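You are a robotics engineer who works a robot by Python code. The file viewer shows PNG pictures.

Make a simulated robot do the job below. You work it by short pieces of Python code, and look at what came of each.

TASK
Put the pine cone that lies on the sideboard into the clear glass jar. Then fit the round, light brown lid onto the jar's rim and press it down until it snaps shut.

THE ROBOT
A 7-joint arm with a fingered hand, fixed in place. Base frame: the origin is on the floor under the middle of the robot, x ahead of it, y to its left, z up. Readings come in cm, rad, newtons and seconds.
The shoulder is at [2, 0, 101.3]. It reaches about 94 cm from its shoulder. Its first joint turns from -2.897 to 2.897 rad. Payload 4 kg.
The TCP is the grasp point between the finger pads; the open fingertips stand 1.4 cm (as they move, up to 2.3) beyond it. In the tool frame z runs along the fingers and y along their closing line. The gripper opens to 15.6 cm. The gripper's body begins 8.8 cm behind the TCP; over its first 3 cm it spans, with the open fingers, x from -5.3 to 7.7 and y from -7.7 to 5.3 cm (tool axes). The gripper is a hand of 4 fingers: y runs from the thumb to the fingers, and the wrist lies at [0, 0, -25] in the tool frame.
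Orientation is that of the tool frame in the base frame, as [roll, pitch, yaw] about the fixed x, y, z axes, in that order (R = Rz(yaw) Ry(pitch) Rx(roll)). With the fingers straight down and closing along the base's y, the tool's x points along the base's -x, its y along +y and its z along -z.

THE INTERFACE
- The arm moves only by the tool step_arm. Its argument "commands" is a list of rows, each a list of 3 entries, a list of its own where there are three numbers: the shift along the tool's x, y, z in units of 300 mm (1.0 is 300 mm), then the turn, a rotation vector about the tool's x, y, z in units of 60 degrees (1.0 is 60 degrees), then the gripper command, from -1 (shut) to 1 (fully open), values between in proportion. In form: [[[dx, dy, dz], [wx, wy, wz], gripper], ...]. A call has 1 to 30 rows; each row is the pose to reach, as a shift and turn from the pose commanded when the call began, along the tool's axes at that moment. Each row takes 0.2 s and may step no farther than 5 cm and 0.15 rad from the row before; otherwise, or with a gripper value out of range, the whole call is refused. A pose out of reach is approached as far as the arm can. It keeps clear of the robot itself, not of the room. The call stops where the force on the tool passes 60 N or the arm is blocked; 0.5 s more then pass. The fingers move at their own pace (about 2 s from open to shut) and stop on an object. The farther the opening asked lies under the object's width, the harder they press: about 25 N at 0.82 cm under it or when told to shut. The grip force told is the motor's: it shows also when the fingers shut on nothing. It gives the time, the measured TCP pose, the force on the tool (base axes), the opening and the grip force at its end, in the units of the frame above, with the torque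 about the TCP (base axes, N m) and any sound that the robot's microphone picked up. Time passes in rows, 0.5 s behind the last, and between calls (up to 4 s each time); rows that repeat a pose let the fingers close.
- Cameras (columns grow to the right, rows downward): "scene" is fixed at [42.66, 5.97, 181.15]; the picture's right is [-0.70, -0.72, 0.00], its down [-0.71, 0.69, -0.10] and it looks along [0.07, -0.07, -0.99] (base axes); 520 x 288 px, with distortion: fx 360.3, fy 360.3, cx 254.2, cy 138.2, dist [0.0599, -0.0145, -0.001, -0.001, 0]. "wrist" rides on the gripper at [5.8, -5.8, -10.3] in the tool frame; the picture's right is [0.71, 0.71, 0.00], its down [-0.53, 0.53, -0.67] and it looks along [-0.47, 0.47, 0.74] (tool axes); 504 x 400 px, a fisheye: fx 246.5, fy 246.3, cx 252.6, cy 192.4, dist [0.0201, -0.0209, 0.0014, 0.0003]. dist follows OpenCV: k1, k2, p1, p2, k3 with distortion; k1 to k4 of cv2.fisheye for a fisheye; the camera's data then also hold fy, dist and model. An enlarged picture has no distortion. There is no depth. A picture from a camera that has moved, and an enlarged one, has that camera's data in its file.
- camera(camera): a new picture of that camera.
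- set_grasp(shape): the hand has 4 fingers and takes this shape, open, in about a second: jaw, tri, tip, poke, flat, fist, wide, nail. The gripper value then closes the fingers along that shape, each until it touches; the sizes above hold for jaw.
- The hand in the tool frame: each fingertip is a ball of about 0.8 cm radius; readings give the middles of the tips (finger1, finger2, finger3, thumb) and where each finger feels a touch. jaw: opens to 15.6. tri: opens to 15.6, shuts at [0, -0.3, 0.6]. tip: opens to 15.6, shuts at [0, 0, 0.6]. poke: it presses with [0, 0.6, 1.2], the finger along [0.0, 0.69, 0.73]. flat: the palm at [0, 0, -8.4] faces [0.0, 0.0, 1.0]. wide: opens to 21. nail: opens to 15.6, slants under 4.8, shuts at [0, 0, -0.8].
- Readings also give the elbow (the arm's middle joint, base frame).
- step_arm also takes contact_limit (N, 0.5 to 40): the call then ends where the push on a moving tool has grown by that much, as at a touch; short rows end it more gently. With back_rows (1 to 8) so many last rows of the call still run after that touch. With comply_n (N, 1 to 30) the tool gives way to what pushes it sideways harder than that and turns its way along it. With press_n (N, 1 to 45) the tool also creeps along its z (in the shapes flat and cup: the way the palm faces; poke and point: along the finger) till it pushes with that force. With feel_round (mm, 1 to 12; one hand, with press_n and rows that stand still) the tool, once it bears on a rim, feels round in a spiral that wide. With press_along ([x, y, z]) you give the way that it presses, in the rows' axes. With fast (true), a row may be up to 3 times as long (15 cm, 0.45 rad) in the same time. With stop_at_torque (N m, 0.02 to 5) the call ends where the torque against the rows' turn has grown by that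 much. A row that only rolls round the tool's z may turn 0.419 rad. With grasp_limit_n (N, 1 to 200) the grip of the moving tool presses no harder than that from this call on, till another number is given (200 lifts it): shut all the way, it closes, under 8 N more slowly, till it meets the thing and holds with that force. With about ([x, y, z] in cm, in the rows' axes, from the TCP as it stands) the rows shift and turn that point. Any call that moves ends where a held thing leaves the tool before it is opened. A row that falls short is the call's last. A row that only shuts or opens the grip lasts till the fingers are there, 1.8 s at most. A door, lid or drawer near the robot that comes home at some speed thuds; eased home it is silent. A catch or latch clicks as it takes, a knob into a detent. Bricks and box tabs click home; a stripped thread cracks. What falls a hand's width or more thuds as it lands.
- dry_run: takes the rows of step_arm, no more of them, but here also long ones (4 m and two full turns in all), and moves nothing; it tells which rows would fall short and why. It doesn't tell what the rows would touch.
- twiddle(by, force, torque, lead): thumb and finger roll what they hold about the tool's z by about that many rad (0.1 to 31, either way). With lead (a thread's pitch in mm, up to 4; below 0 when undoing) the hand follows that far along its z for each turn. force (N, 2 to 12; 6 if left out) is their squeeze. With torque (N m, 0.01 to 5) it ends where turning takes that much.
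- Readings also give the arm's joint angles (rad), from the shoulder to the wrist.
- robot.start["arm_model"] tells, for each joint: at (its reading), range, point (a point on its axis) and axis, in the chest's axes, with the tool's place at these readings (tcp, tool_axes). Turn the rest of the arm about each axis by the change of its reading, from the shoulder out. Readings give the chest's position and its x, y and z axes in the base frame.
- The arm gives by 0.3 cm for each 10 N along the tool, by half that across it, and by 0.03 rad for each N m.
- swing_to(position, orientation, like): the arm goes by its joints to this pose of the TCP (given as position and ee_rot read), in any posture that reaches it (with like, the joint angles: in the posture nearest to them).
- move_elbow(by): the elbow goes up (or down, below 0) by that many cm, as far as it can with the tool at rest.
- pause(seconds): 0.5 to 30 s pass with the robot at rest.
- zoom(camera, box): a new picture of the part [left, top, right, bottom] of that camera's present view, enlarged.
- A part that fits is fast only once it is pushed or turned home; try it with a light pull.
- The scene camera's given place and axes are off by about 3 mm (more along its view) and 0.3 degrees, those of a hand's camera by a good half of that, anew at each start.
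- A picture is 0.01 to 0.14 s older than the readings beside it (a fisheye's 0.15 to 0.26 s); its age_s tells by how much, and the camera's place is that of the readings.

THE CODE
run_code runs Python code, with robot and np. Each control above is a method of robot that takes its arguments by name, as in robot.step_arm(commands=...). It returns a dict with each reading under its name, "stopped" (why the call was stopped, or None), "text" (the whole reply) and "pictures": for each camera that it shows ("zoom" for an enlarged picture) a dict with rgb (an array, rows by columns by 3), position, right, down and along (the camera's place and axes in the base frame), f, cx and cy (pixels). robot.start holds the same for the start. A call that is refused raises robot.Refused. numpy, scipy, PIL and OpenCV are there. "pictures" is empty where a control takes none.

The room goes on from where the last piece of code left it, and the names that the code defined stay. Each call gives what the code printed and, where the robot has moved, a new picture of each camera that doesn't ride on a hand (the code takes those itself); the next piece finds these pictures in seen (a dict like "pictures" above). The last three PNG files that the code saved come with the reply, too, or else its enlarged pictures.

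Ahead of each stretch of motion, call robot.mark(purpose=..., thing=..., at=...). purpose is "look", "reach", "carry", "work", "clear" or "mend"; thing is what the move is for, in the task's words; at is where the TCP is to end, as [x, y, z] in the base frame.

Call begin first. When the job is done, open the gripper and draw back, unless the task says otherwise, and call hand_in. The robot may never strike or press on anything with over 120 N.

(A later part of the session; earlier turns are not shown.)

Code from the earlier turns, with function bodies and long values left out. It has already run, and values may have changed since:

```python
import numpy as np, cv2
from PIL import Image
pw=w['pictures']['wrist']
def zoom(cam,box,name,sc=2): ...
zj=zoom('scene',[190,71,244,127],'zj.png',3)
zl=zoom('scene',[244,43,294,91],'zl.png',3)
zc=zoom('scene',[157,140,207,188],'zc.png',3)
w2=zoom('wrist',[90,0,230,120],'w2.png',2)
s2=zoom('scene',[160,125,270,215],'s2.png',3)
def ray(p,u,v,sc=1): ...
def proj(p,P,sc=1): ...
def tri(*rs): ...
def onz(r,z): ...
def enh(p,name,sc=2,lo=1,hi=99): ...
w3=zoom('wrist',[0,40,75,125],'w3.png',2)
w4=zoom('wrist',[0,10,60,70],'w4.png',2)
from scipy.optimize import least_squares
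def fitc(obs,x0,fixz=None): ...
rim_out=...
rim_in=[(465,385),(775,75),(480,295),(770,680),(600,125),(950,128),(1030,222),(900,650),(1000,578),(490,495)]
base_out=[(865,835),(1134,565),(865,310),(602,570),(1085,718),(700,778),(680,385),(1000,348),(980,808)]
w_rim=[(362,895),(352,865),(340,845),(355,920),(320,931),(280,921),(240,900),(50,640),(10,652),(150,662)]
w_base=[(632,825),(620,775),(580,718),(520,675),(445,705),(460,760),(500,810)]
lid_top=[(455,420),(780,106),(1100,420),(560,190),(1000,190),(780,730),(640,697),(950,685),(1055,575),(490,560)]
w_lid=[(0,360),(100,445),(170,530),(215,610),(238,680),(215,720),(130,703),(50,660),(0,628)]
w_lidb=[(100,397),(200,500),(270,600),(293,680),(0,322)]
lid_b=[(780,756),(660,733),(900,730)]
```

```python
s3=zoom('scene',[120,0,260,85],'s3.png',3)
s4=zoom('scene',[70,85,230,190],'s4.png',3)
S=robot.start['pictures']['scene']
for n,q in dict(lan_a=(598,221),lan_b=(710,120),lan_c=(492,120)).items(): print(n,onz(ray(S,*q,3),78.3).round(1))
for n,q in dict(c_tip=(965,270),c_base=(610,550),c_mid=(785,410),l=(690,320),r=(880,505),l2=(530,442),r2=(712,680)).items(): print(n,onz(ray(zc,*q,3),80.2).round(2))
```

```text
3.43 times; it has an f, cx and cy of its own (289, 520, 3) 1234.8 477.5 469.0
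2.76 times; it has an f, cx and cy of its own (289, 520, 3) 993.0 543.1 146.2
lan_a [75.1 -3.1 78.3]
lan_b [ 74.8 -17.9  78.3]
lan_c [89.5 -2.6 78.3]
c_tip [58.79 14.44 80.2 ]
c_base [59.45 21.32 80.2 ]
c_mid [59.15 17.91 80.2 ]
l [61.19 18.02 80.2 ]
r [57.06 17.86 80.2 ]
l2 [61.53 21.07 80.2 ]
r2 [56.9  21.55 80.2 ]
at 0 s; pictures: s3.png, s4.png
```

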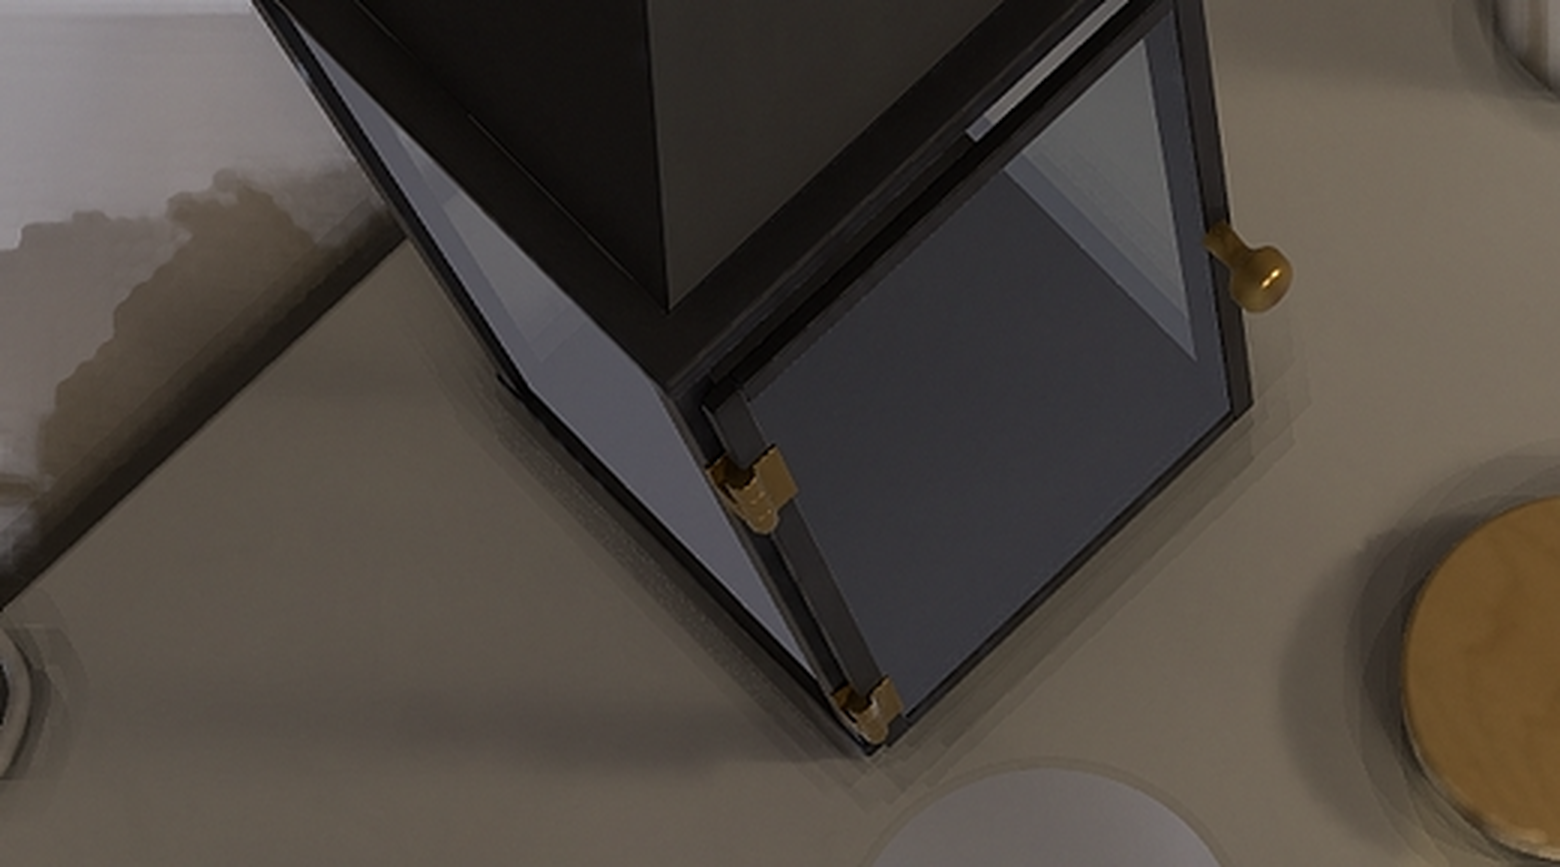

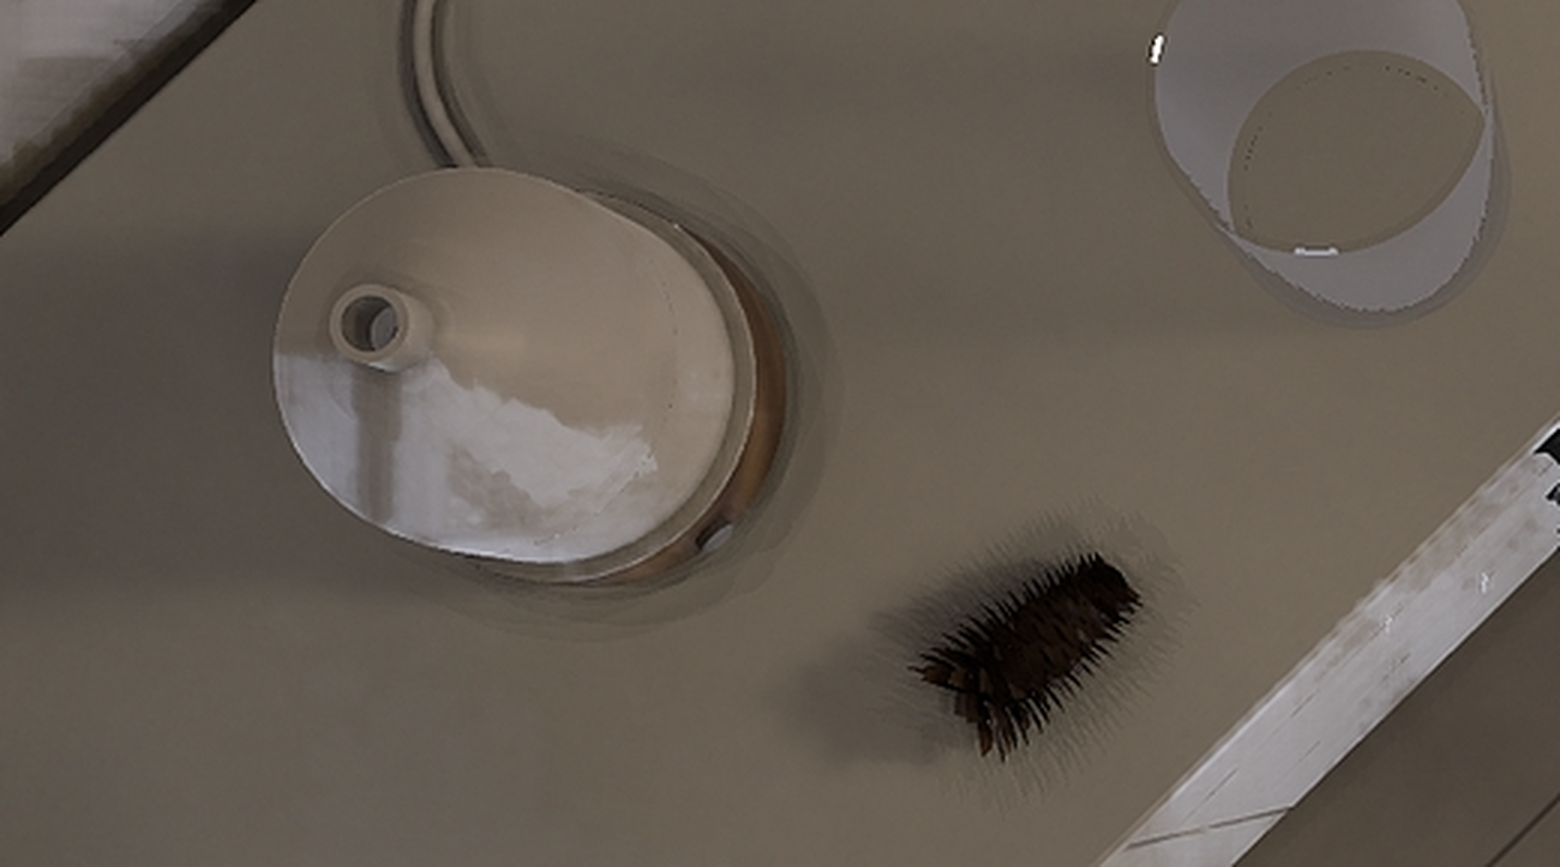

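```python
from scipy.spatial.transform import Rotation as Rot, Slerp
print('diffuser',fitc([(s4,3,[(788,400),(760,500),(700,555),(620,583),(750,280),(690,228)])],[77,22,78,7],78.3)[0])
pw0=pw
print('lamp base',tri(ray(S,133,722,3),ray(pw,450,470,2)))
for z in (105,110,115,120,125): print(z,fitc([(S,3,[(0,492),(70,522),(115,580),(135,660),(120,740),(70,810),(20,845)])],[77,50,z,10],z)[0], onz(ray(pw,508,590,2),z).round(1),onz(ray(pw,440,540,2),z).round(1))
def Rdown(a):
    a=np.radians(a); x=np.array([np.cos(a),np.sin(a),0]); z=np.array([0,0,-1.]); return Rot.from_matrix(np.stack([x,np.cross(z,x),z],1))
st={'p':np.array(robot.start['position'],float),'R':Rot.from_euler('xyz',robot.start['ee_rot']),'o':15.6}
def g(o): return float(np.clip(o/15.6*2-1,-1,1))
def rows_of(poses):
    out=[]
    for p,R,o in poses:
        d=st['R'].inv().apply(np.array(p)-st['p'])/30; w=(st['R'].inv()*R).as_rotvec()/np.radians(60)
        out.append([d.tolist(),w.tolist(),g(o)])
    return out
def plan(pts,R1=None,o1=None,vmax=4.0,wmax=0.13,rspan=(0,1),ospan=(0,1),cut=0):
    """smooth path from the commanded pose through pts (corners rounded)"""
    P=[st['p']]+[np.array(q,float) for q in pts]
    for _ in range(cut):
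        Q=[P[0]]
        for i in range(1,len(P)-1): Q+=[P[i]+0.25*(P[i-1]-P[i]),P[i]+0.25*(P[i+1]-P[i])]
        P=Q+[P[-1]]
    P=np.array(P); L=np.r_[0,np.cumsum(np.linalg.norm(np.diff(P,axis=0),axis=1))]
    R1=st['R'] if R1 is None else R1; o1=st['o'] if o1 is None else o1
    rv=(st['R'].inv()*R1).as_rotvec()
    for n in range(1,61):
        t=np.arange(n+1)/n; a=0.25
        v=np.minimum(np.minimum((t[1:]-0.5/n)/a,(1-t[1:]+0.5/n)/a),1); s=np.r_[0,np.cumsum(v)/v.sum()]
        fr=np.clip((s-rspan[0])/(rspan[1]-rspan[0]),0,1); fo=np.clip((s-ospan[0])/(ospan[1]-ospan[0]),0,1)
        if np.diff(s).max()*L[-1]<=vmax and np.diff(fr).max()*np.linalg.norm(rv)<=wmax: break
    return [(np.array([np.interp(si*L[-1],L,P[:,k]) for k in range(3)]),st['R']*Rot.from_rotvec(rv*f),st['o']+(o1-st['o'])*h) for si,f,h in zip(s[1:],fr[1:],fo[1:])]
def show(r): print(r['text'])
def go(poses,**kw):
    r=robot.step_arm(commands=rows_of(poses),**kw); show(r)
    st['o']=poses[-1][2]
    if r['stopped'] or kw.get('press_n') or kw.get('comply_n'):
        st['p']=np.array(r['position'],float); st['R']=Rot.from_euler('xyz',r['ee_rot'])
    else: st['p']=np.array(poses[-1][0],float); st['R']=poses[-1][1]
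    return r
ps=plan([[59.15,17.9,104],[59.15,17.9,92]],Rdown(-95.5),8.0,rspan=(0,0.85),cut=3)
print(len(ps)); print(robot.dry_run(commands=rows_of(ps))['text'])
```

```text
diffuser [76.23 23.23 78.3   6.56]
lamp base (array([67.37, 54.25, 88.28]), [0.14, 0.14])
105 [ 74.09  52.3  105.    12.61] [ 60.5  57.2 105. ] [ 57.7  46.8 105. ]
110 [ 72.02  49.25 110.    11.78] [ 52.7  49.4 110. ] [ 50.6  41.6 110. ]
115 [ 69.96  46.21 115.    10.95] [ 44.9  41.5 115. ] [ 43.6  36.4 115. ]
120 [ 67.9   43.17 120.    10.13] [ 37.2  33.7 120. ] [ 36.5  31.3 120. ]
125 [ 65.83  40.13 125.     9.3 ] [ 29.4  25.8 125. ] [ 29.5  26.1 125. ]
18
every row is in reach
fingertips at the last pose, as now bent (base frame): [[58.5, 9.4, 91.4], [50.7, 18.8, 91.4], [60.1, 26.5, 91.4], [67.8, 17.2, 91.4]]
at 0 s; pictures: scene
```

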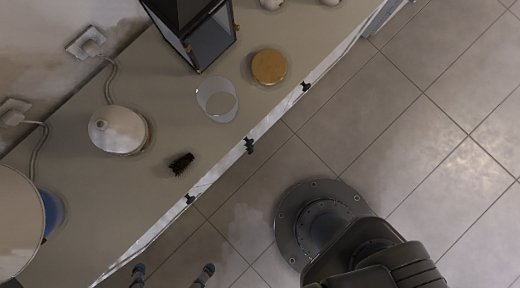

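```python
robot.mark(purpose='reach',thing='pine cone',at=[59.15,17.9,80.9])
r=robot.set_grasp(shape='tip'); show(r)
ps=plan([[59.15,17.9,104],[59.15,17.9,90]],Rdown(-95.5),8.0,rspan=(0,0.8),cut=3)
r=go(ps)
def wrist(name='w.png',sc=2):
    p=robot.camera(camera='wrist')['pictures']['wrist']
    im=Image.fromarray(p['rgb']); im.resize((im.width*sc,im.height*sc),Image.LANCZOS).save(name); return p
wa=wrist()
```

```text
time_s: 0.9
position: [35.86, 32.32, 114.37]
ee_rot: [3.142, -0.001, 3.14]
force: [-0.1, -0.4, -0.3]
torque: [-0.02, -0.02, -0.02]
opening: 15.59
gripper_force: 0.2
shape: tip
fingertips: [[11.1, 0.0, -0.82], [0.02, 8.61, 0.63], [-11.1, -0.05, -0.81], [-0.01, -8.6, 0.61]]
joint angles: [0.099, 0.457, 1.281, 1.25, 2.698, -1.735, 2.642]
elbow: [17.37, 1.88, 130.05]
chest position: [0.05, -0.01, 101.27]
chest axes: [[1.0, 0.0, 0.0], [0.0, 1.0, 0.0], [0.0, 0.0, 1.0]]
time_s: 5.2
position: [59.31, 17.9, 89.91]
ee_rot: [3.139, -0.002, -1.666]
force: [0.0, 0.4, 0.1]
torque: [0.01, 0.0, 0.02]
opening: 7.91
gripper_force: 0.1
shape: tip
fingertips: [[11.32, 0.01, -1.07], [0.04, 4.85, 0.6], [-11.06, 0.0, -0.7], [-0.01, -4.81, 0.59]]
joint angles: [0.297, 1.077, 1.243, 1.169, 2.154, -1.497, 0.862]
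elbow: [30.9, -5.09, 115.73]
joints allow a turn about the tool's z of: [2.269, -3.84]
chest position: [0.05, -0.01, 101.27]
chest axes: [[1.0, 0.0, 0.0], [0.0, 1.0, 0.0], [0.0, 0.0, 1.0]]
at 5 s; pictures: scene, w.png
```

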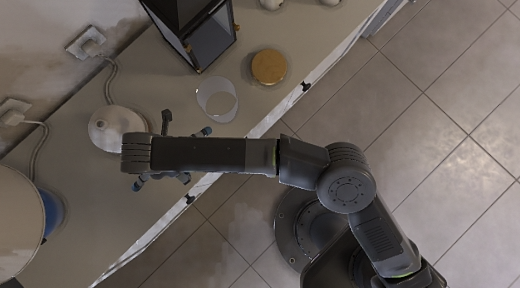

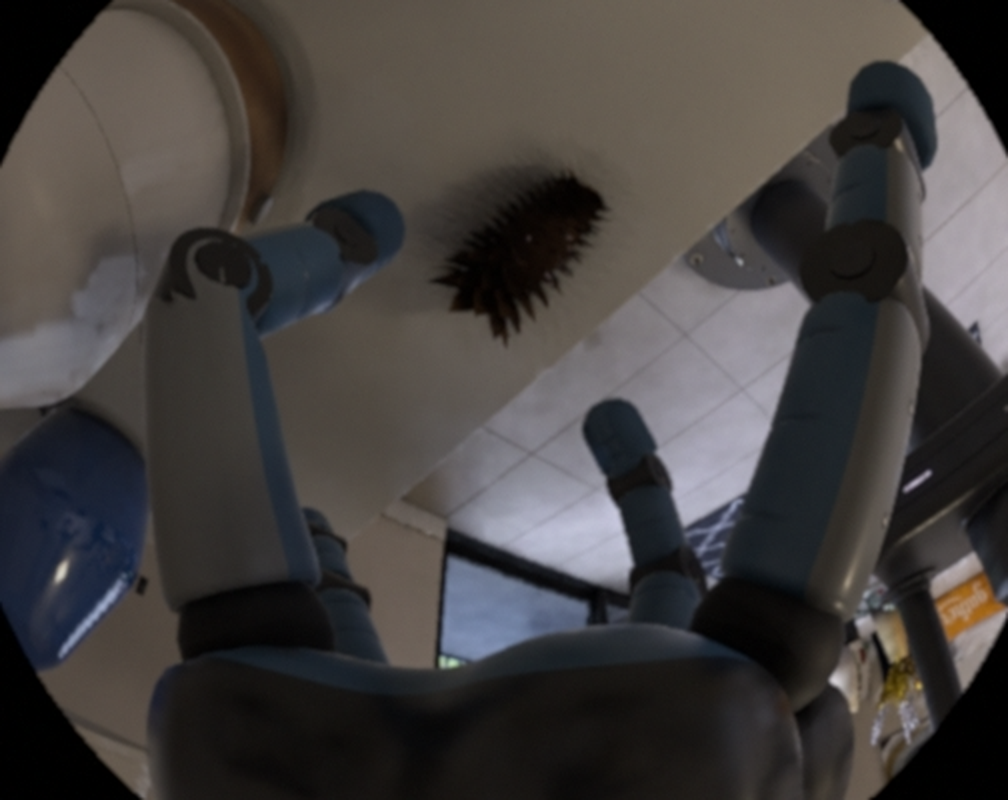

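```python
wc=zoom('wrist',[200,70,320,190],'wc.png',2); enh(wc,'wc.png',2,0.5,90)
enh(zc,'zc.png',3,0.5,80)
def toolpt(p,r,u,v,sc,axis,val):
    R=Rot.from_euler('xyz',r['ee_rot']); o,d=ray(p,u,v,sc); o=R.inv().apply(o-np.array(r['position'])); d=R.inv().apply(d)
    return (o+d*(val-o[axis])/d[axis]).round(2)
print('thumb knuckle',toolpt(wa,r,222,260,2,0,0.9),'dip',toolpt(wa,r,345,235,2,0,0.8),'tip',toolpt(wa,r,365,228,2,0,0))
print('f1 knuckle',toolpt(wa,r,853,260,2,1,-0.9),'dip',toolpt(wa,r,865,130,2,1,-0.8))
print('thumb outer',[toolpt(wa,r,u,v,2,0,0.) for u,v in [(175,240),(148,330),(150,450),(165,600)]])
```

```text
3.75 times; it has an f, cx and cy of its own (504, 504, 3) 924.7 219.8 513.1
thumb knuckle [ 0.9  -6.59 -4.57] dip [ 0.8  -5.21 -1.75] tip [ 0.   -4.82  0.5 ]
f1 knuckle [ 7.24 -0.9  -5.23] dip [ 9.38 -0.8  -2.77]
thumb outer [array([ 0.  , -7.62, -3.79]), array([ 0.  , -6.94, -5.64]), array([ 0.  , -6.01, -7.18]), array([ 0.  , -5.15, -8.74])]
at 5 s; pictures: wc.png, zc.png
```

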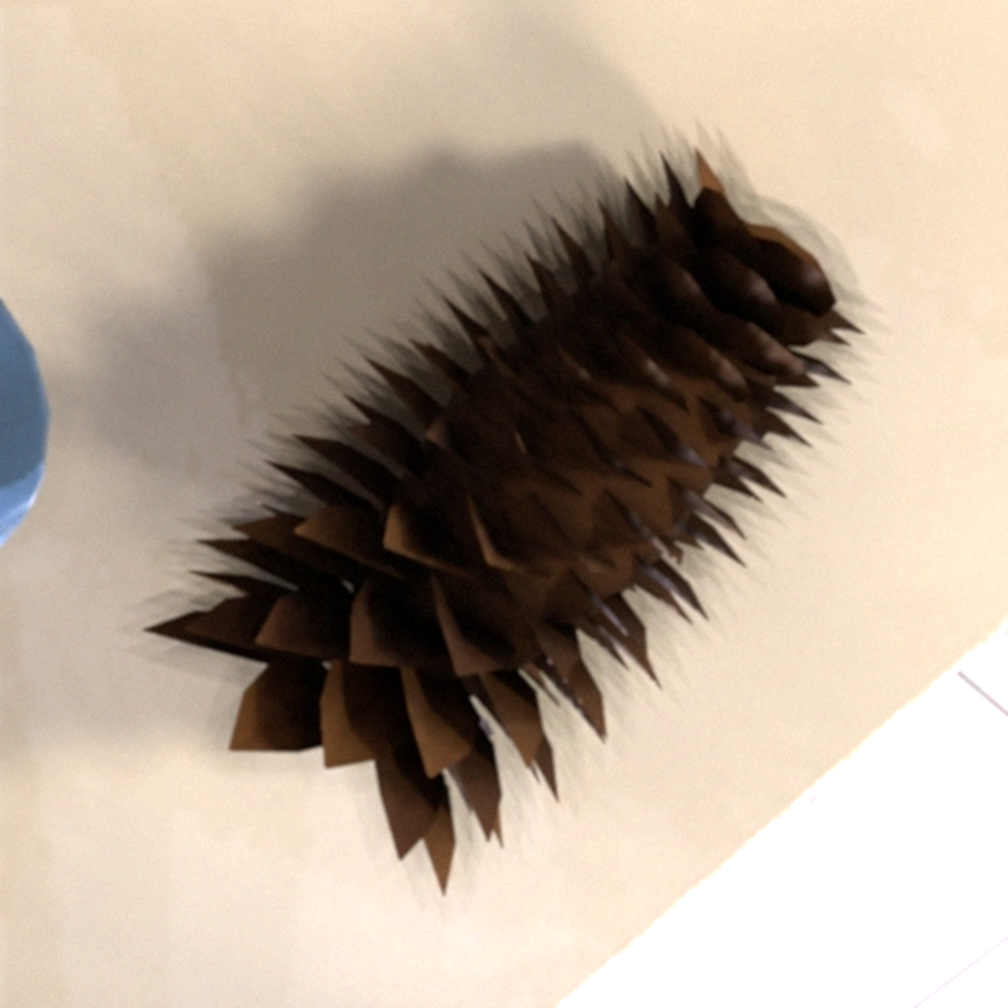

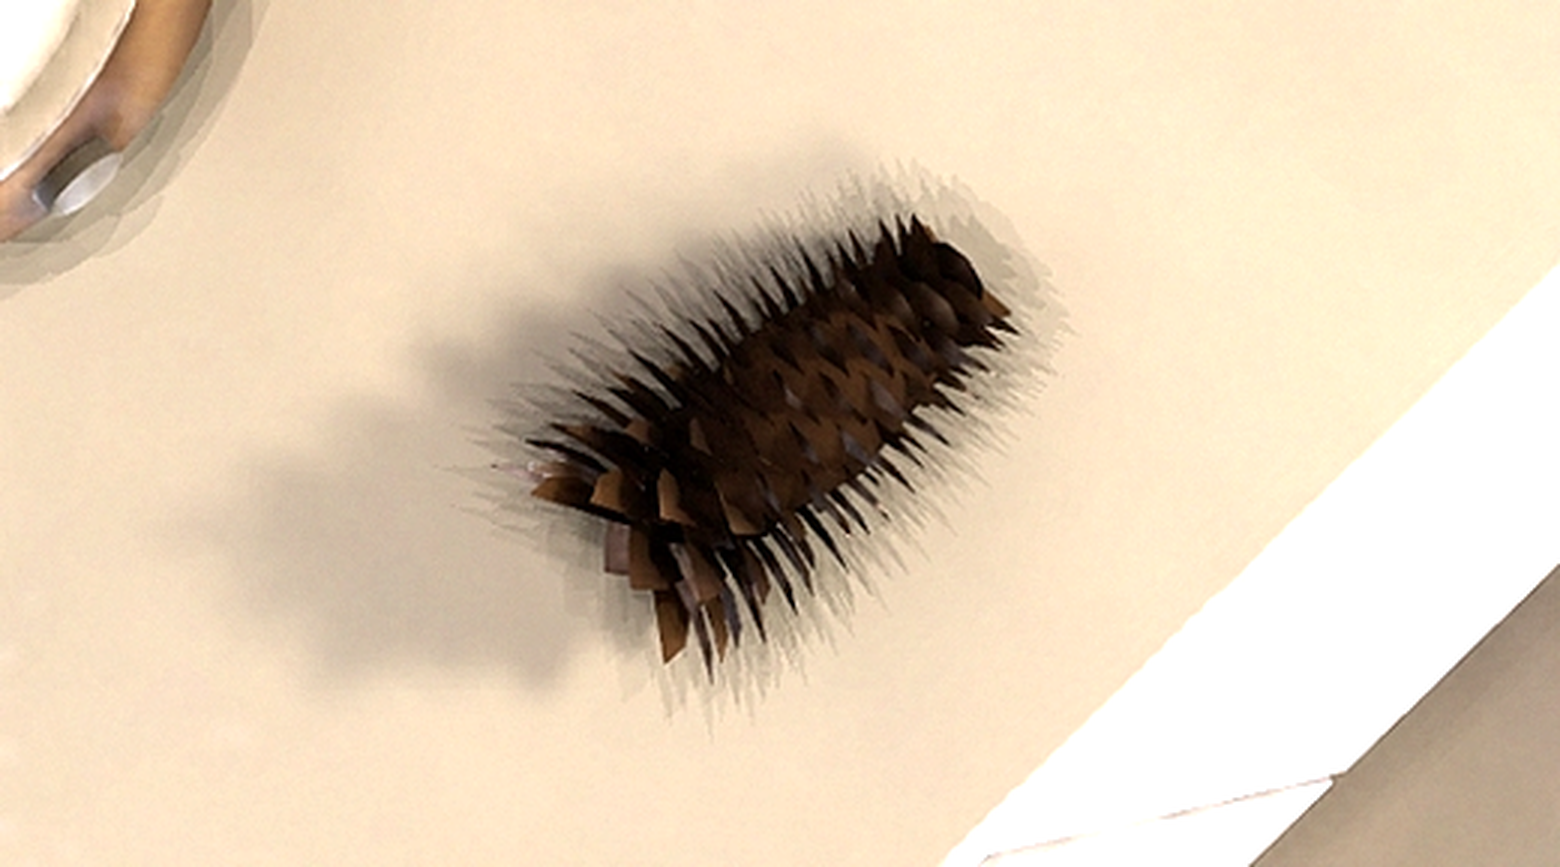

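```python
print('seam',tri(ray(wc,958,672,2),ray(w2,686,797,2)),tri(ray(wc,958,672,2),ray(zc,985,858,3)))
for z in (77,77.5,78,78.5,79,79.5,80):
    print(z,[onz(ray(wc,*q,2),z).round(2)[:2] for q in [(556,1007),(1007,622)]],[onz(ray(zc,*q,3),z).round(2)[:2] for q in [(940,866),(1559,268)]],[onz(ray(w2,*q,2),z).round(2)[:2] for q in [(330,540),(620,780)]])
print('tip',tri(ray(wc,795,255,2),ray(zc,962,265,3)))
print('side tips',tri(ray(wc,863,332,2),ray(zc,1020,333,3)),tri(ray(wc,698,148,2),ray(zc,915,213,3)),tri(ray(wc,444,895,2),ray(zc,711,683,3)))
for z in (80,80.5,81):
    print(z,[onz(ray(wc,*q,2),z).round(2)[:2] for q in [(410,342),(745,565),(795,255),(300,750)]],[onz(ray(zc,*q,3),z).round(2)[:2] for q in [(690,320),(880,505),(962,265),(610,560)]])
```

```text
seam (array([50.83, 20.52, 77.5 ]), [2.93, 2.93]) (array([51.73, 18.76, 79.89]), [1.68, 1.68])
77 [array([49.94, 26.25]), array([49.89, 16.84])] [array([52.69, 21.44]), array([52.72,  7.88])] [array([53.37,  9.55]), array([53.35, 20.98])]
77.5 [array([50.25, 25.94]), array([50.21, 16.73])] [array([52.65, 21.37]), array([52.67,  7.87])] [array([53.13,  9.73]), array([53.11, 21.04])]
78 [array([50.57, 25.63]), array([50.52, 16.62])] [array([52.6, 21.3]), array([52.62,  7.86])] [array([52.88,  9.91]), array([52.86, 21.1 ])]
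78.5 [array([50.88, 25.31]), array([50.84, 16.51])] [array([52.55, 21.22]), array([52.57,  7.85])] [array([52.64, 10.09]), array([52.62, 21.16])]
79 [array([51.2, 25. ]), array([51.15, 16.4 ])] [array([52.5 , 21.15]), array([52.52,  7.84])] [array([52.39, 10.26]), array([52.37, 21.22])]
79.5 [array([51.51, 24.68]), array([51.47, 16.29])] [array([52.45, 21.07]), array([52.47,  7.83])] [array([52.15, 10.44]), array([52.13, 21.28])]
80 [array([51.83, 24.37]), array([51.78, 16.18])] [array([52.41, 21.  ]), array([52.43,  7.82])] [array([51.9 , 10.62]), array([51.88, 21.34])]
tip (array([58.35, 14.2 , 83.58]), [0.06, 0.06])
side tips (array([57.1 , 14.35, 82.94]), [0.09, 0.09]) (array([59.49, 14.2 , 83.1 ]), [0.05, 0.05]) (array([56.42, 21.12, 84.21]), [0.19, 0.19])
80 [array([59.59, 18.14]), array([54.81, 17.68]), array([57.02, 14.8 ]), array([57.34, 23.18])] [array([61.23, 18.04]), array([57.09, 17.88]), array([58.91, 14.43]), array([59.37, 21.45])]
80.5 [array([59.72, 17.98]), array([55.05, 17.54]), array([57.21, 14.73]), array([57.52, 22.9 ])] [array([61.13, 17.98]), array([57.02, 17.82]), array([58.83, 14.39]), array([59.29, 21.37])]
81 [array([59.84, 17.82]), array([55.29, 17.39]), array([57.4 , 14.65]), array([57.7 , 22.61])] [array([61.04, 17.92]), array([56.94, 17.76]), array([58.75, 14.35]), array([59.21, 21.3 ])]
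at 5 s; pictures: none, as the robot has not moved
```

```python
from PIL import ImageDraw
def tips(r):
    R=Rot.from_euler('xyz',r['ee_rot']); return R.apply(np.array(r['fingertips']))+np.array(r['position'])
def over(p,name,sc,curves=(),pts=(),e=None):
    a=p['rgb']
    if e:
        a=a.astype(float); l,h=np.percentile(a,e); a=(np.clip((a-l)/(h-l),0,1)*255).astype(np.uint8)
    im=Image.fromarray(a); im=im.resize((im.width*sc,im.height*sc),Image.LANCZOS); d=ImageDraw.Draw(im)
    cols=['red','lime','cyan','yellow','magenta']
    for i,c in enumerate(curves):
        for u,v in proj(p,c,sc): d.ellipse([u-1,v-1,u+1,v+1],fill=cols[i%5])
    for q in pts:
        u,v=proj(p,q,sc)[0]; d.line([u-6,v,u+6,v],fill='red'); d.line([u,v-6,u,v+6],fill='red')
    im.save(name)
def circ(x,y,z,R,n=72):
    t=np.linspace(0,2*np.pi,n,endpoint=False); return np.stack([x+R*np.cos(t),y+R*np.sin(t),z+0*t],1)
T=tips(r); print(T)
sa=zoom('scene',[175,112,235,152],'sa.png',3); over(sa,'sa.png',3,[circ(*t,0.8,24) for t in T],T)
sb=zoom('scene',[125,162,200,202],'sb.png',3); over(sb,'sb.png',3,[circ(*t,0.8,24) for t in T],T)
print(proj(sa,T,3),proj(sb,T,3))
```

```text
[[58.22693416  6.63410181 91.00266018]
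 [54.47651658 18.32019864 89.32265755]
 [60.36330035 28.91111448 90.58787626]
 [64.09751539 17.45166394 89.30751254]]
7.22 times; it has an f, cx and cy of its own (289, 520, 3) 2602.6 614.3 188.9
7.02 times; it has an f, cx and cy of its own (289, 520, 3) 2528.2 898.7 -161.9
[[ 870.06056164  445.02704287]
 [ 382.77937949 1381.63100134]
 [-660.64478788 1657.8262657 ]
 [-120.10495114  741.92582782]] [[1751.09951277 -603.8661301 ]
 [1277.74813926  305.96332037]
 [ 264.15212759  574.26304655]
 [ 789.23966131 -315.4547307 ]]
at 5 s; pictures: sa.png, sb.png
```

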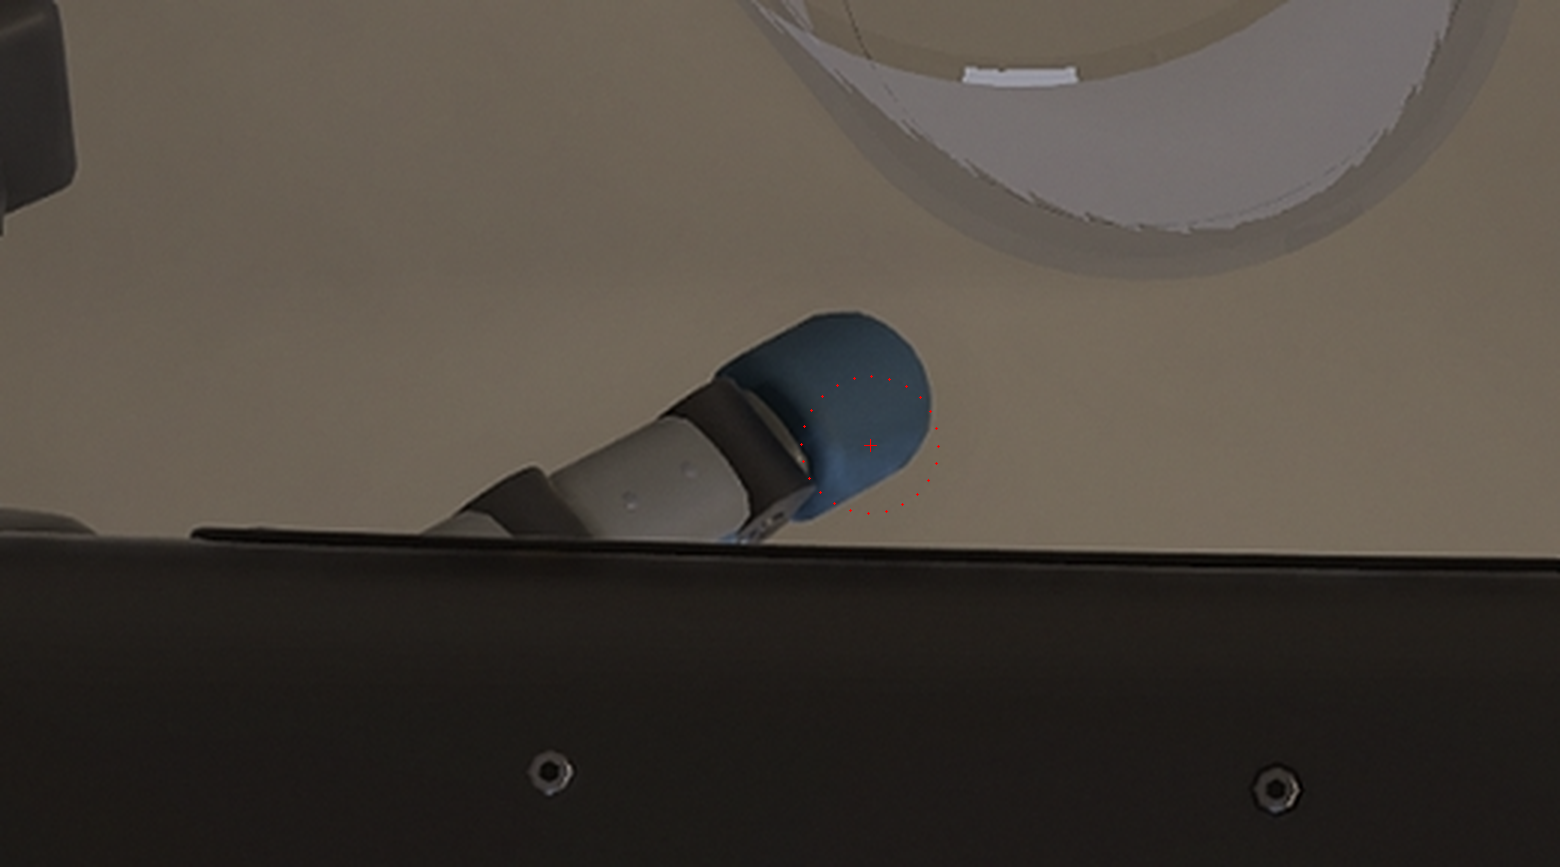

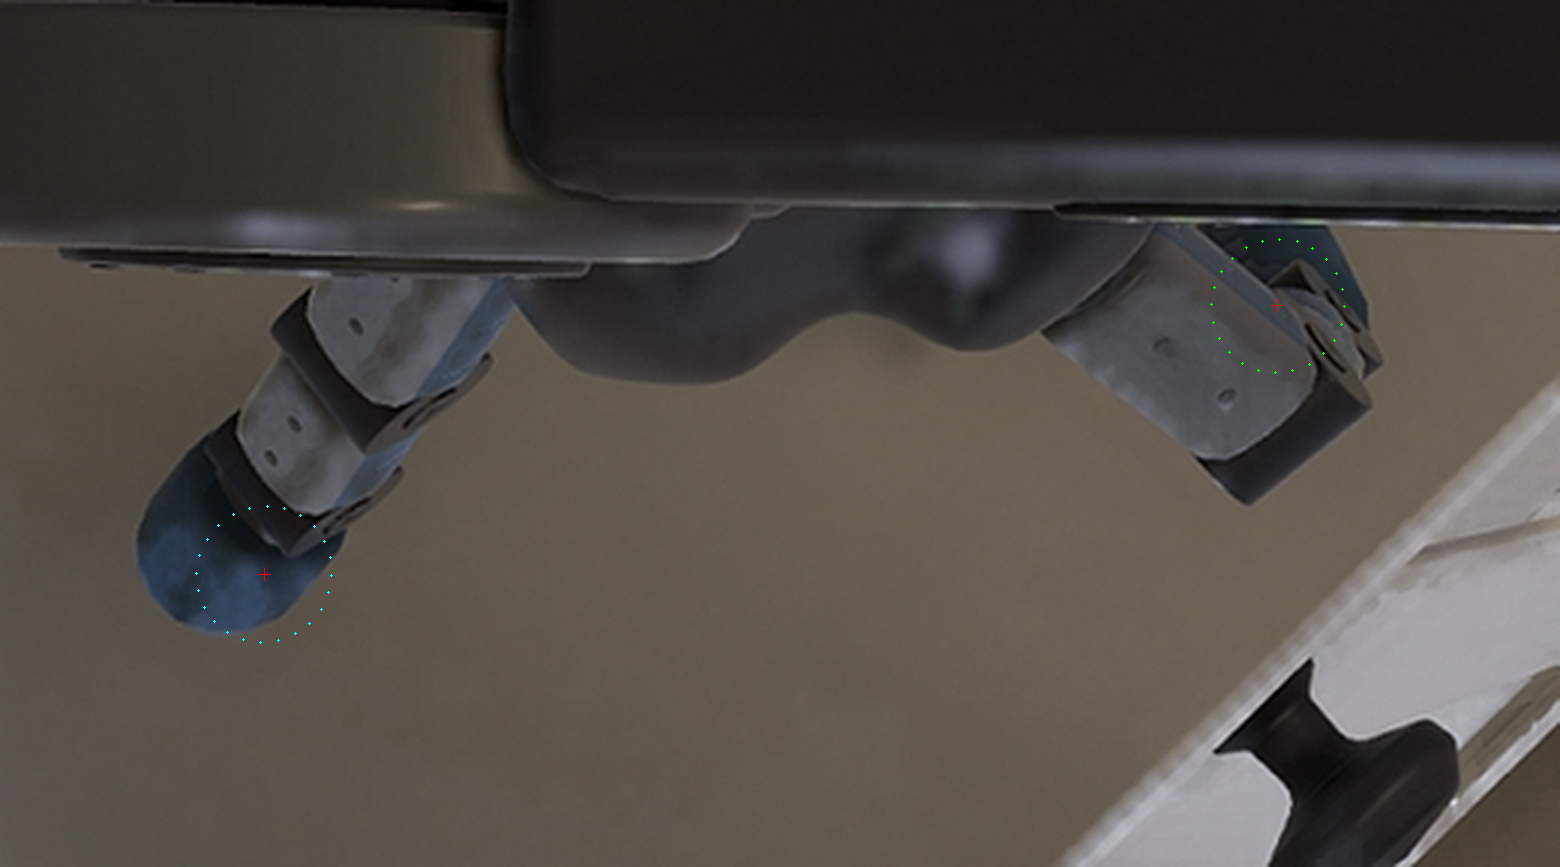

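```python
OFF=np.array([-0.56,0.02,0])
def fx(p): q=dict(p); q['position']=np.array(p['position'])+OFF; return q
zj_,zl_,zc_=fx(zj),fx(zl),fx(zc)
print('tip',tri(ray(wc,795,255,2),ray(zc_,962,265,3)))
print('side tips',tri(ray(wc,863,332,2),ray(zc_,1020,333,3)),tri(ray(wc,698,148,2),ray(zc_,915,213,3)),tri(ray(wc,444,895,2),ray(zc_,711,683,3)))
for z in (82,82.5,83):
    print(z,[onz(ray(wc,*q,2),z).round(2)[:2] for q in [(410,342),(745,565),(795,255),(300,750)]],[onz(ray(zc_,*q,3),z).round(2)[:2] for q in [(690,320),(880,505),(962,265),(610,560)]])
print('rim',fitc([(zj_,3,rim_out),(w3,2,w_rim)],[62,0,95,5]))
print('base',fitc([(zj_,3,base_out),(w3,2,w_base[:4])],[62,0,78,5]))
print('lid',fitc([(zl_,3,lid_top),(w4,2,w_lid)],[62,-15,80,5]))
print('lidb',fitc([(zl_,3,lid_b+[(455,440),(1098,450)]),(w4,2,w_lidb)],[62,-15,80,5]))
for z in (96,96.5,97,97.5,98): print(fitc([(zj_,3,rim_out)],[62,0,95,5],z)[0],fitc([(zj_,3,rim_in)],[62,0,95,5],z)[0])
for z in (80,80.5,81): print(fitc([(zj_,3,base_out)],[62,0,78,5],z)[0])
```

```text
tip (array([57.96, 14.33, 82.54]), [0.09, 0.09])
side tips (array([56.68, 14.48, 81.97]), [0.11, 0.11]) (array([59.13, 14.34, 81.91]), [0.08, 0.08]) (array([56.04, 21.36, 83.58]), [0.33, 0.33])
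82 [array([60.08, 17.51]), array([55.77, 17.09]), array([57.77, 14.5 ]), array([58.05, 22.05])] [array([60.3 , 17.82]), array([56.24, 17.67]), array([58.03, 14.29]), array([58.48, 21.17])]
82.5 [array([60.2 , 17.35]), array([56.01, 16.95]), array([57.95, 14.42]), array([58.23, 21.76])] [array([60.21, 17.76]), array([56.17, 17.61]), array([57.95, 14.25]), array([58.4 , 21.09])]
83 [array([60.32, 17.19]), array([56.25, 16.8 ]), array([58.14, 14.35]), array([58.41, 21.48])] [array([60.12, 17.7 ]), array([56.1 , 17.55]), array([57.87, 14.2 ]), array([58.32, 21.01])]
rim (array([62.12, -0.86, 95.97,  4.95]), array([ 0.11,  0.09,  0.08,  0.1 ,  0.13,  0.08,  0.06, -0.09,  0.04,
        0.06,  0.04,  0.08,  0.11, -0.1 , -0.25, -0.34,  0.04,  0.15,
       -0.  , -0.42, -0.15, -0.22,  0.38,  0.  ]))
base (array([62.09, -0.83, 79.78,  4.88]), array([ 0.01,  0.06,  0.02, -0.04,  0.01, -0.01,  0.02, -0.03,  0.01,
        0.03, -0.02,  0.03, -0.09,  0.  ]))
lid (array([ 61.24, -18.32,  81.79,   4.99]), array([-0.  , -0.02,  0.05, -0.06,  0.05, -0.01, -0.05,  0.05,  0.01,
        0.01, -0.22,  0.07,  0.06, -0.05,  0.07,  0.09, -0.09, -0.07,
        0.11,  0.  ]))
lidb (array([ 61.35, -18.49,  79.86,   5.07]), array([ 0.03, -0.01,  0.  , -0.02,  0.06, -0.05, -0.01,  0.09, -0.04,
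       -0.06,  0.  ]))
[62.14 -0.81 96.    5.02] [62.13 -0.82 96.    4.75]
[62.02 -0.77 96.5   4.99] [62.01 -0.78 96.5   4.72]
[61.9  -0.73 97.    4.96] [61.89 -0.74 97.    4.69]
[61.78 -0.69 97.5   4.93] [61.77 -0.7  97.5   4.67]
[61.67 -0.65 98.    4.9 ] [61.66 -0.66 98.    4.64]
[62.03 -0.83 80.    4.87]
[61.93 -0.8  80.5   4.84]
[61.83 -0.76 81.    4.82]
at 5 s; pictures: none, as the robot has not moved
```

```python
robot.mark(purpose='reach',thing='pine cone',at=[58.15,17.8,82.7])
ps=plan([[58.05,17.8,86],[58.05,17.8,82.8]],Rdown(-94),6.6,vmax=2.0,rspan=(0,0.6),cut=2)
r=go(ps)
r=go([(st['p'],st['R'],0.0)]*2,grasp_limit_n=8)
wb=wrist()
```

```text
time_s: 6.8
position: [58.2, 17.87, 82.88]
ee_rot: [3.138, 0.0, -1.636]
force: [-0.8, 0.1, -0.3]
torque: [-0.03, 0.01, 0.0]
opening: 6.51
gripper_force: 0.0
shape: tip
fingertips: [[11.4, 0.02, -1.06], [-0.08, 4.09, 0.68], [-10.88, 0.03, -0.58], [0.08, -4.12, 0.54]]
joint angles: [0.33, 1.136, 1.19, 1.302, 2.105, -1.36, 0.895]
elbow: [31.29, -6.3, 113.91]
joints allow a turn about the tool's z of: [2.443, -3.84]
chest position: [0.05, -0.01, 101.27]
chest axes: [[1.0, 0.0, 0.0], [0.0, 1.0, 0.0], [0.0, 0.0, 1.0]]
time_s: 9.2
position: [58.21, 17.87, 82.89]
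ee_rot: [3.138, 0.0, -1.636]
force: [-0.2, 0.5, 0.7]
mean force: [-0.1, -0.16, 0.38]
torque: [0.01, 0.01, -0.02]
opening: 3.6
gripper_force: 7.4
shape: tip
fingertips: [[9.69, 0.02, 0.16], [-0.05, 2.52, 0.45], [-9.7, 0.06, 0.22], [-0.01, -2.34, 0.5]]
touch: [-, [-0.06, 1.75, 0.78], -, [-0.15, -1.8, 0.52]]
joint angles: [0.33, 1.136, 1.19, 1.302, 2.105, -1.36, 0.895]
elbow: [31.29, -6.3, 113.91]
joints allow a turn about the tool's z of: [2.443, -3.84]
chest position: [0.05, -0.01, 101.27]
chest axes: [[1.0, 0.0, 0.0], [0.0, 1.0, 0.0], [0.0, 0.0, 1.0]]
at 9 s; pictures: scene, w.png
```

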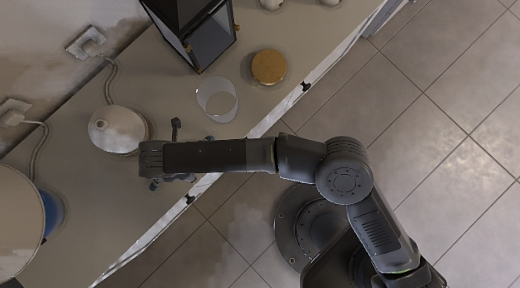

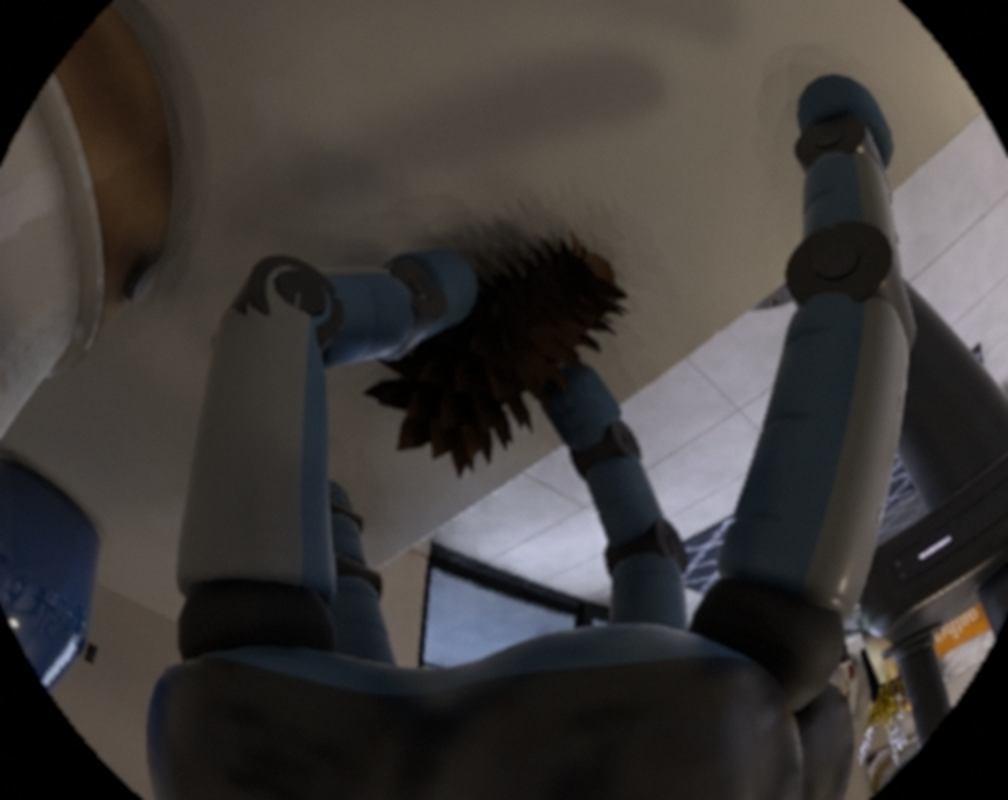

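```python
print('thumb knuckle',toolpt(wb,r,296,290,2,0,0.9),'dip',toolpt(wb,r,428,290,2,0,0.8))
print('outer',[toolpt(wb,r,u,v,2,0,0.) for u,v in [(280,257),(330,275),(385,272),(400,257),(440,250)]])
o_,d_=ray(fx(s3),1215,238,3); k=o_+d_*(74.2-o_[0])/d_[0]; print('knob base',k,onz(ray(fx(s3),1275,290,3),k[2]))
robot.mark(purpose='carry',thing='pine cone',at=[62.05,-0.85,96.0])
ps=plan([[58.05,17.8,104.5],[61.9,-0.85,104.5],[61.9,-0.85,100.5]],vmax=3.5,cut=3)
for p_,_,_ in ps: print(p_.round(1))
```

```text
thumb knuckle [ 0.9  -5.55 -4.08] dip [ 0.8  -3.24 -1.36]
outer [array([ 0.  , -6.11, -2.39]), array([ 0.  , -5.08, -1.89]), array([ 0.  , -4.02, -0.47]), array([ 0.  , -3.81,  0.56]), array([-0.  , -2.76,  2.4 ])]
knob base [ 74.2        -17.41307654  90.2470382 ] [ 72.14334332 -17.55648563  90.2470382 ]
[58.  17.8 83.2]
[58.  17.8 84.4]
[58.  17.8 86.5]
[58.  17.8 89.4]
[58.1 17.8 92.7]
[58.1 17.5 95.9]
[58.2 16.9 99.2]
[ 58.6  15.3 102. ]
[ 59.1  12.7 103.8]
[ 59.8   9.5 104.5]
[ 60.4   6.3 104.5]
[ 61.1   3.1 104.3]
[ 61.7   0.4 103.6]
[ 61.9  -0.8 102.1]
[ 61.9  -0.8 100.9]
[ 61.9  -0.8 100.5]
at 9 s; pictures: none, as the robot has not moved
```

```python
r=go(ps)
wd=wrist()
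over(wd,'w.png',2,[circ(62.1,-0.85,96,4.95),circ(62.1,-0.85,80,4.88)])
```

```text
time_s: 10.6
position: [58.16, 17.88, 86.5]
ee_rot: [3.138, 0.0, -1.636]
force: [0.0, 0.6, -0.7]
torque: [-0.05, -0.03, 0.01]
opening: 1.84
gripper_force: 0.0
shape: tip
fingertips: [[11.35, 0.06, -1.11], [0.02, 1.67, 0.62], [-11.01, 0.01, -0.7], [0.03, -1.74, 0.58]]
joint angles: [0.328, 1.086, 1.213, 1.274, 2.147, -1.414, 0.874]
elbow: [30.95, -6.25, 115.32]
joints allow a turn about the tool's z of: [2.269, -3.84]
chest position: [0.05, -0.01, 101.27]
chest axes: [[1.0, 0.0, 0.0], [0.0, 1.0, 0.0], [0.0, 0.0, 1.0]]
stopped in row 5: the held thing left the tool; the commanded pose is now the measured one
at 11 s; pictures: scene, w.png
```

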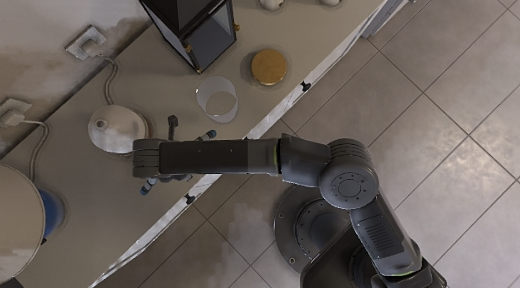

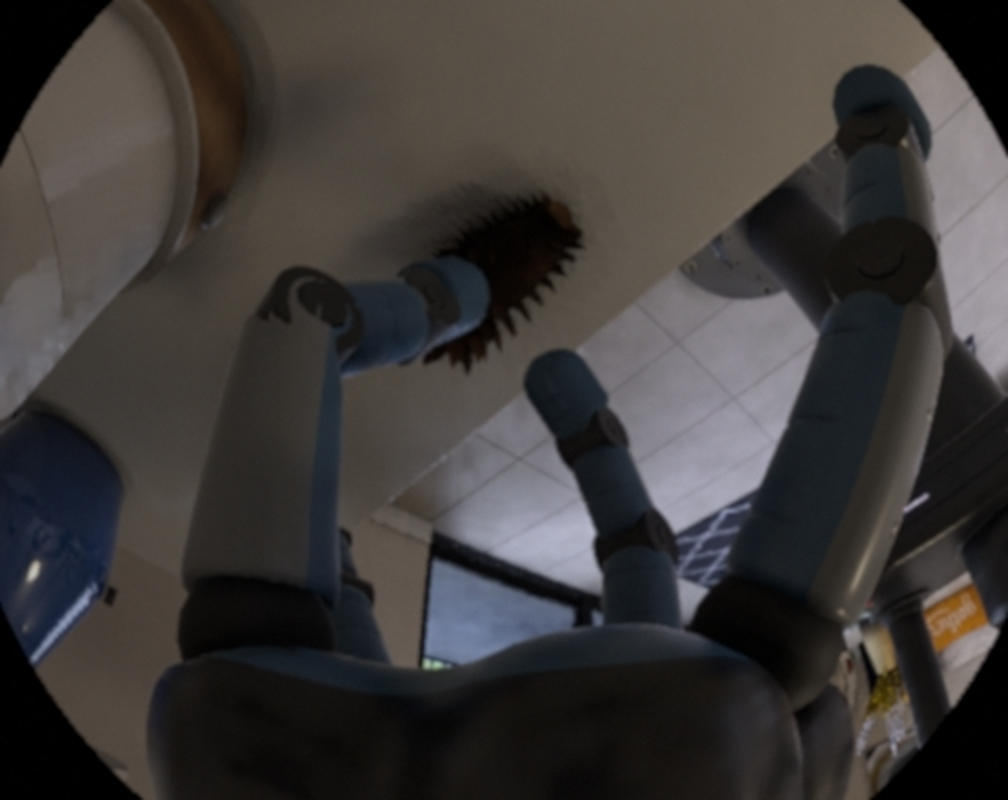

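```python
we=zoom('wrist',[190,70,320,200],'we.png',2); enh(we,'we.png',2,0.5,85)
over(we,'we2.png',2,[np.linspace([57.95,14.3,82.3],[58.35,21.3,82.5],30),np.linspace([57.95,14.3,81.8],[58.35,21.3,82.0],30)],e=(0.5,85))
```

```text
3.48 times; it has an f, cx and cy of its own (504, 504, 3) 856.9 242.1 476.1
at 11 s; pictures: we.png, we2.png
```

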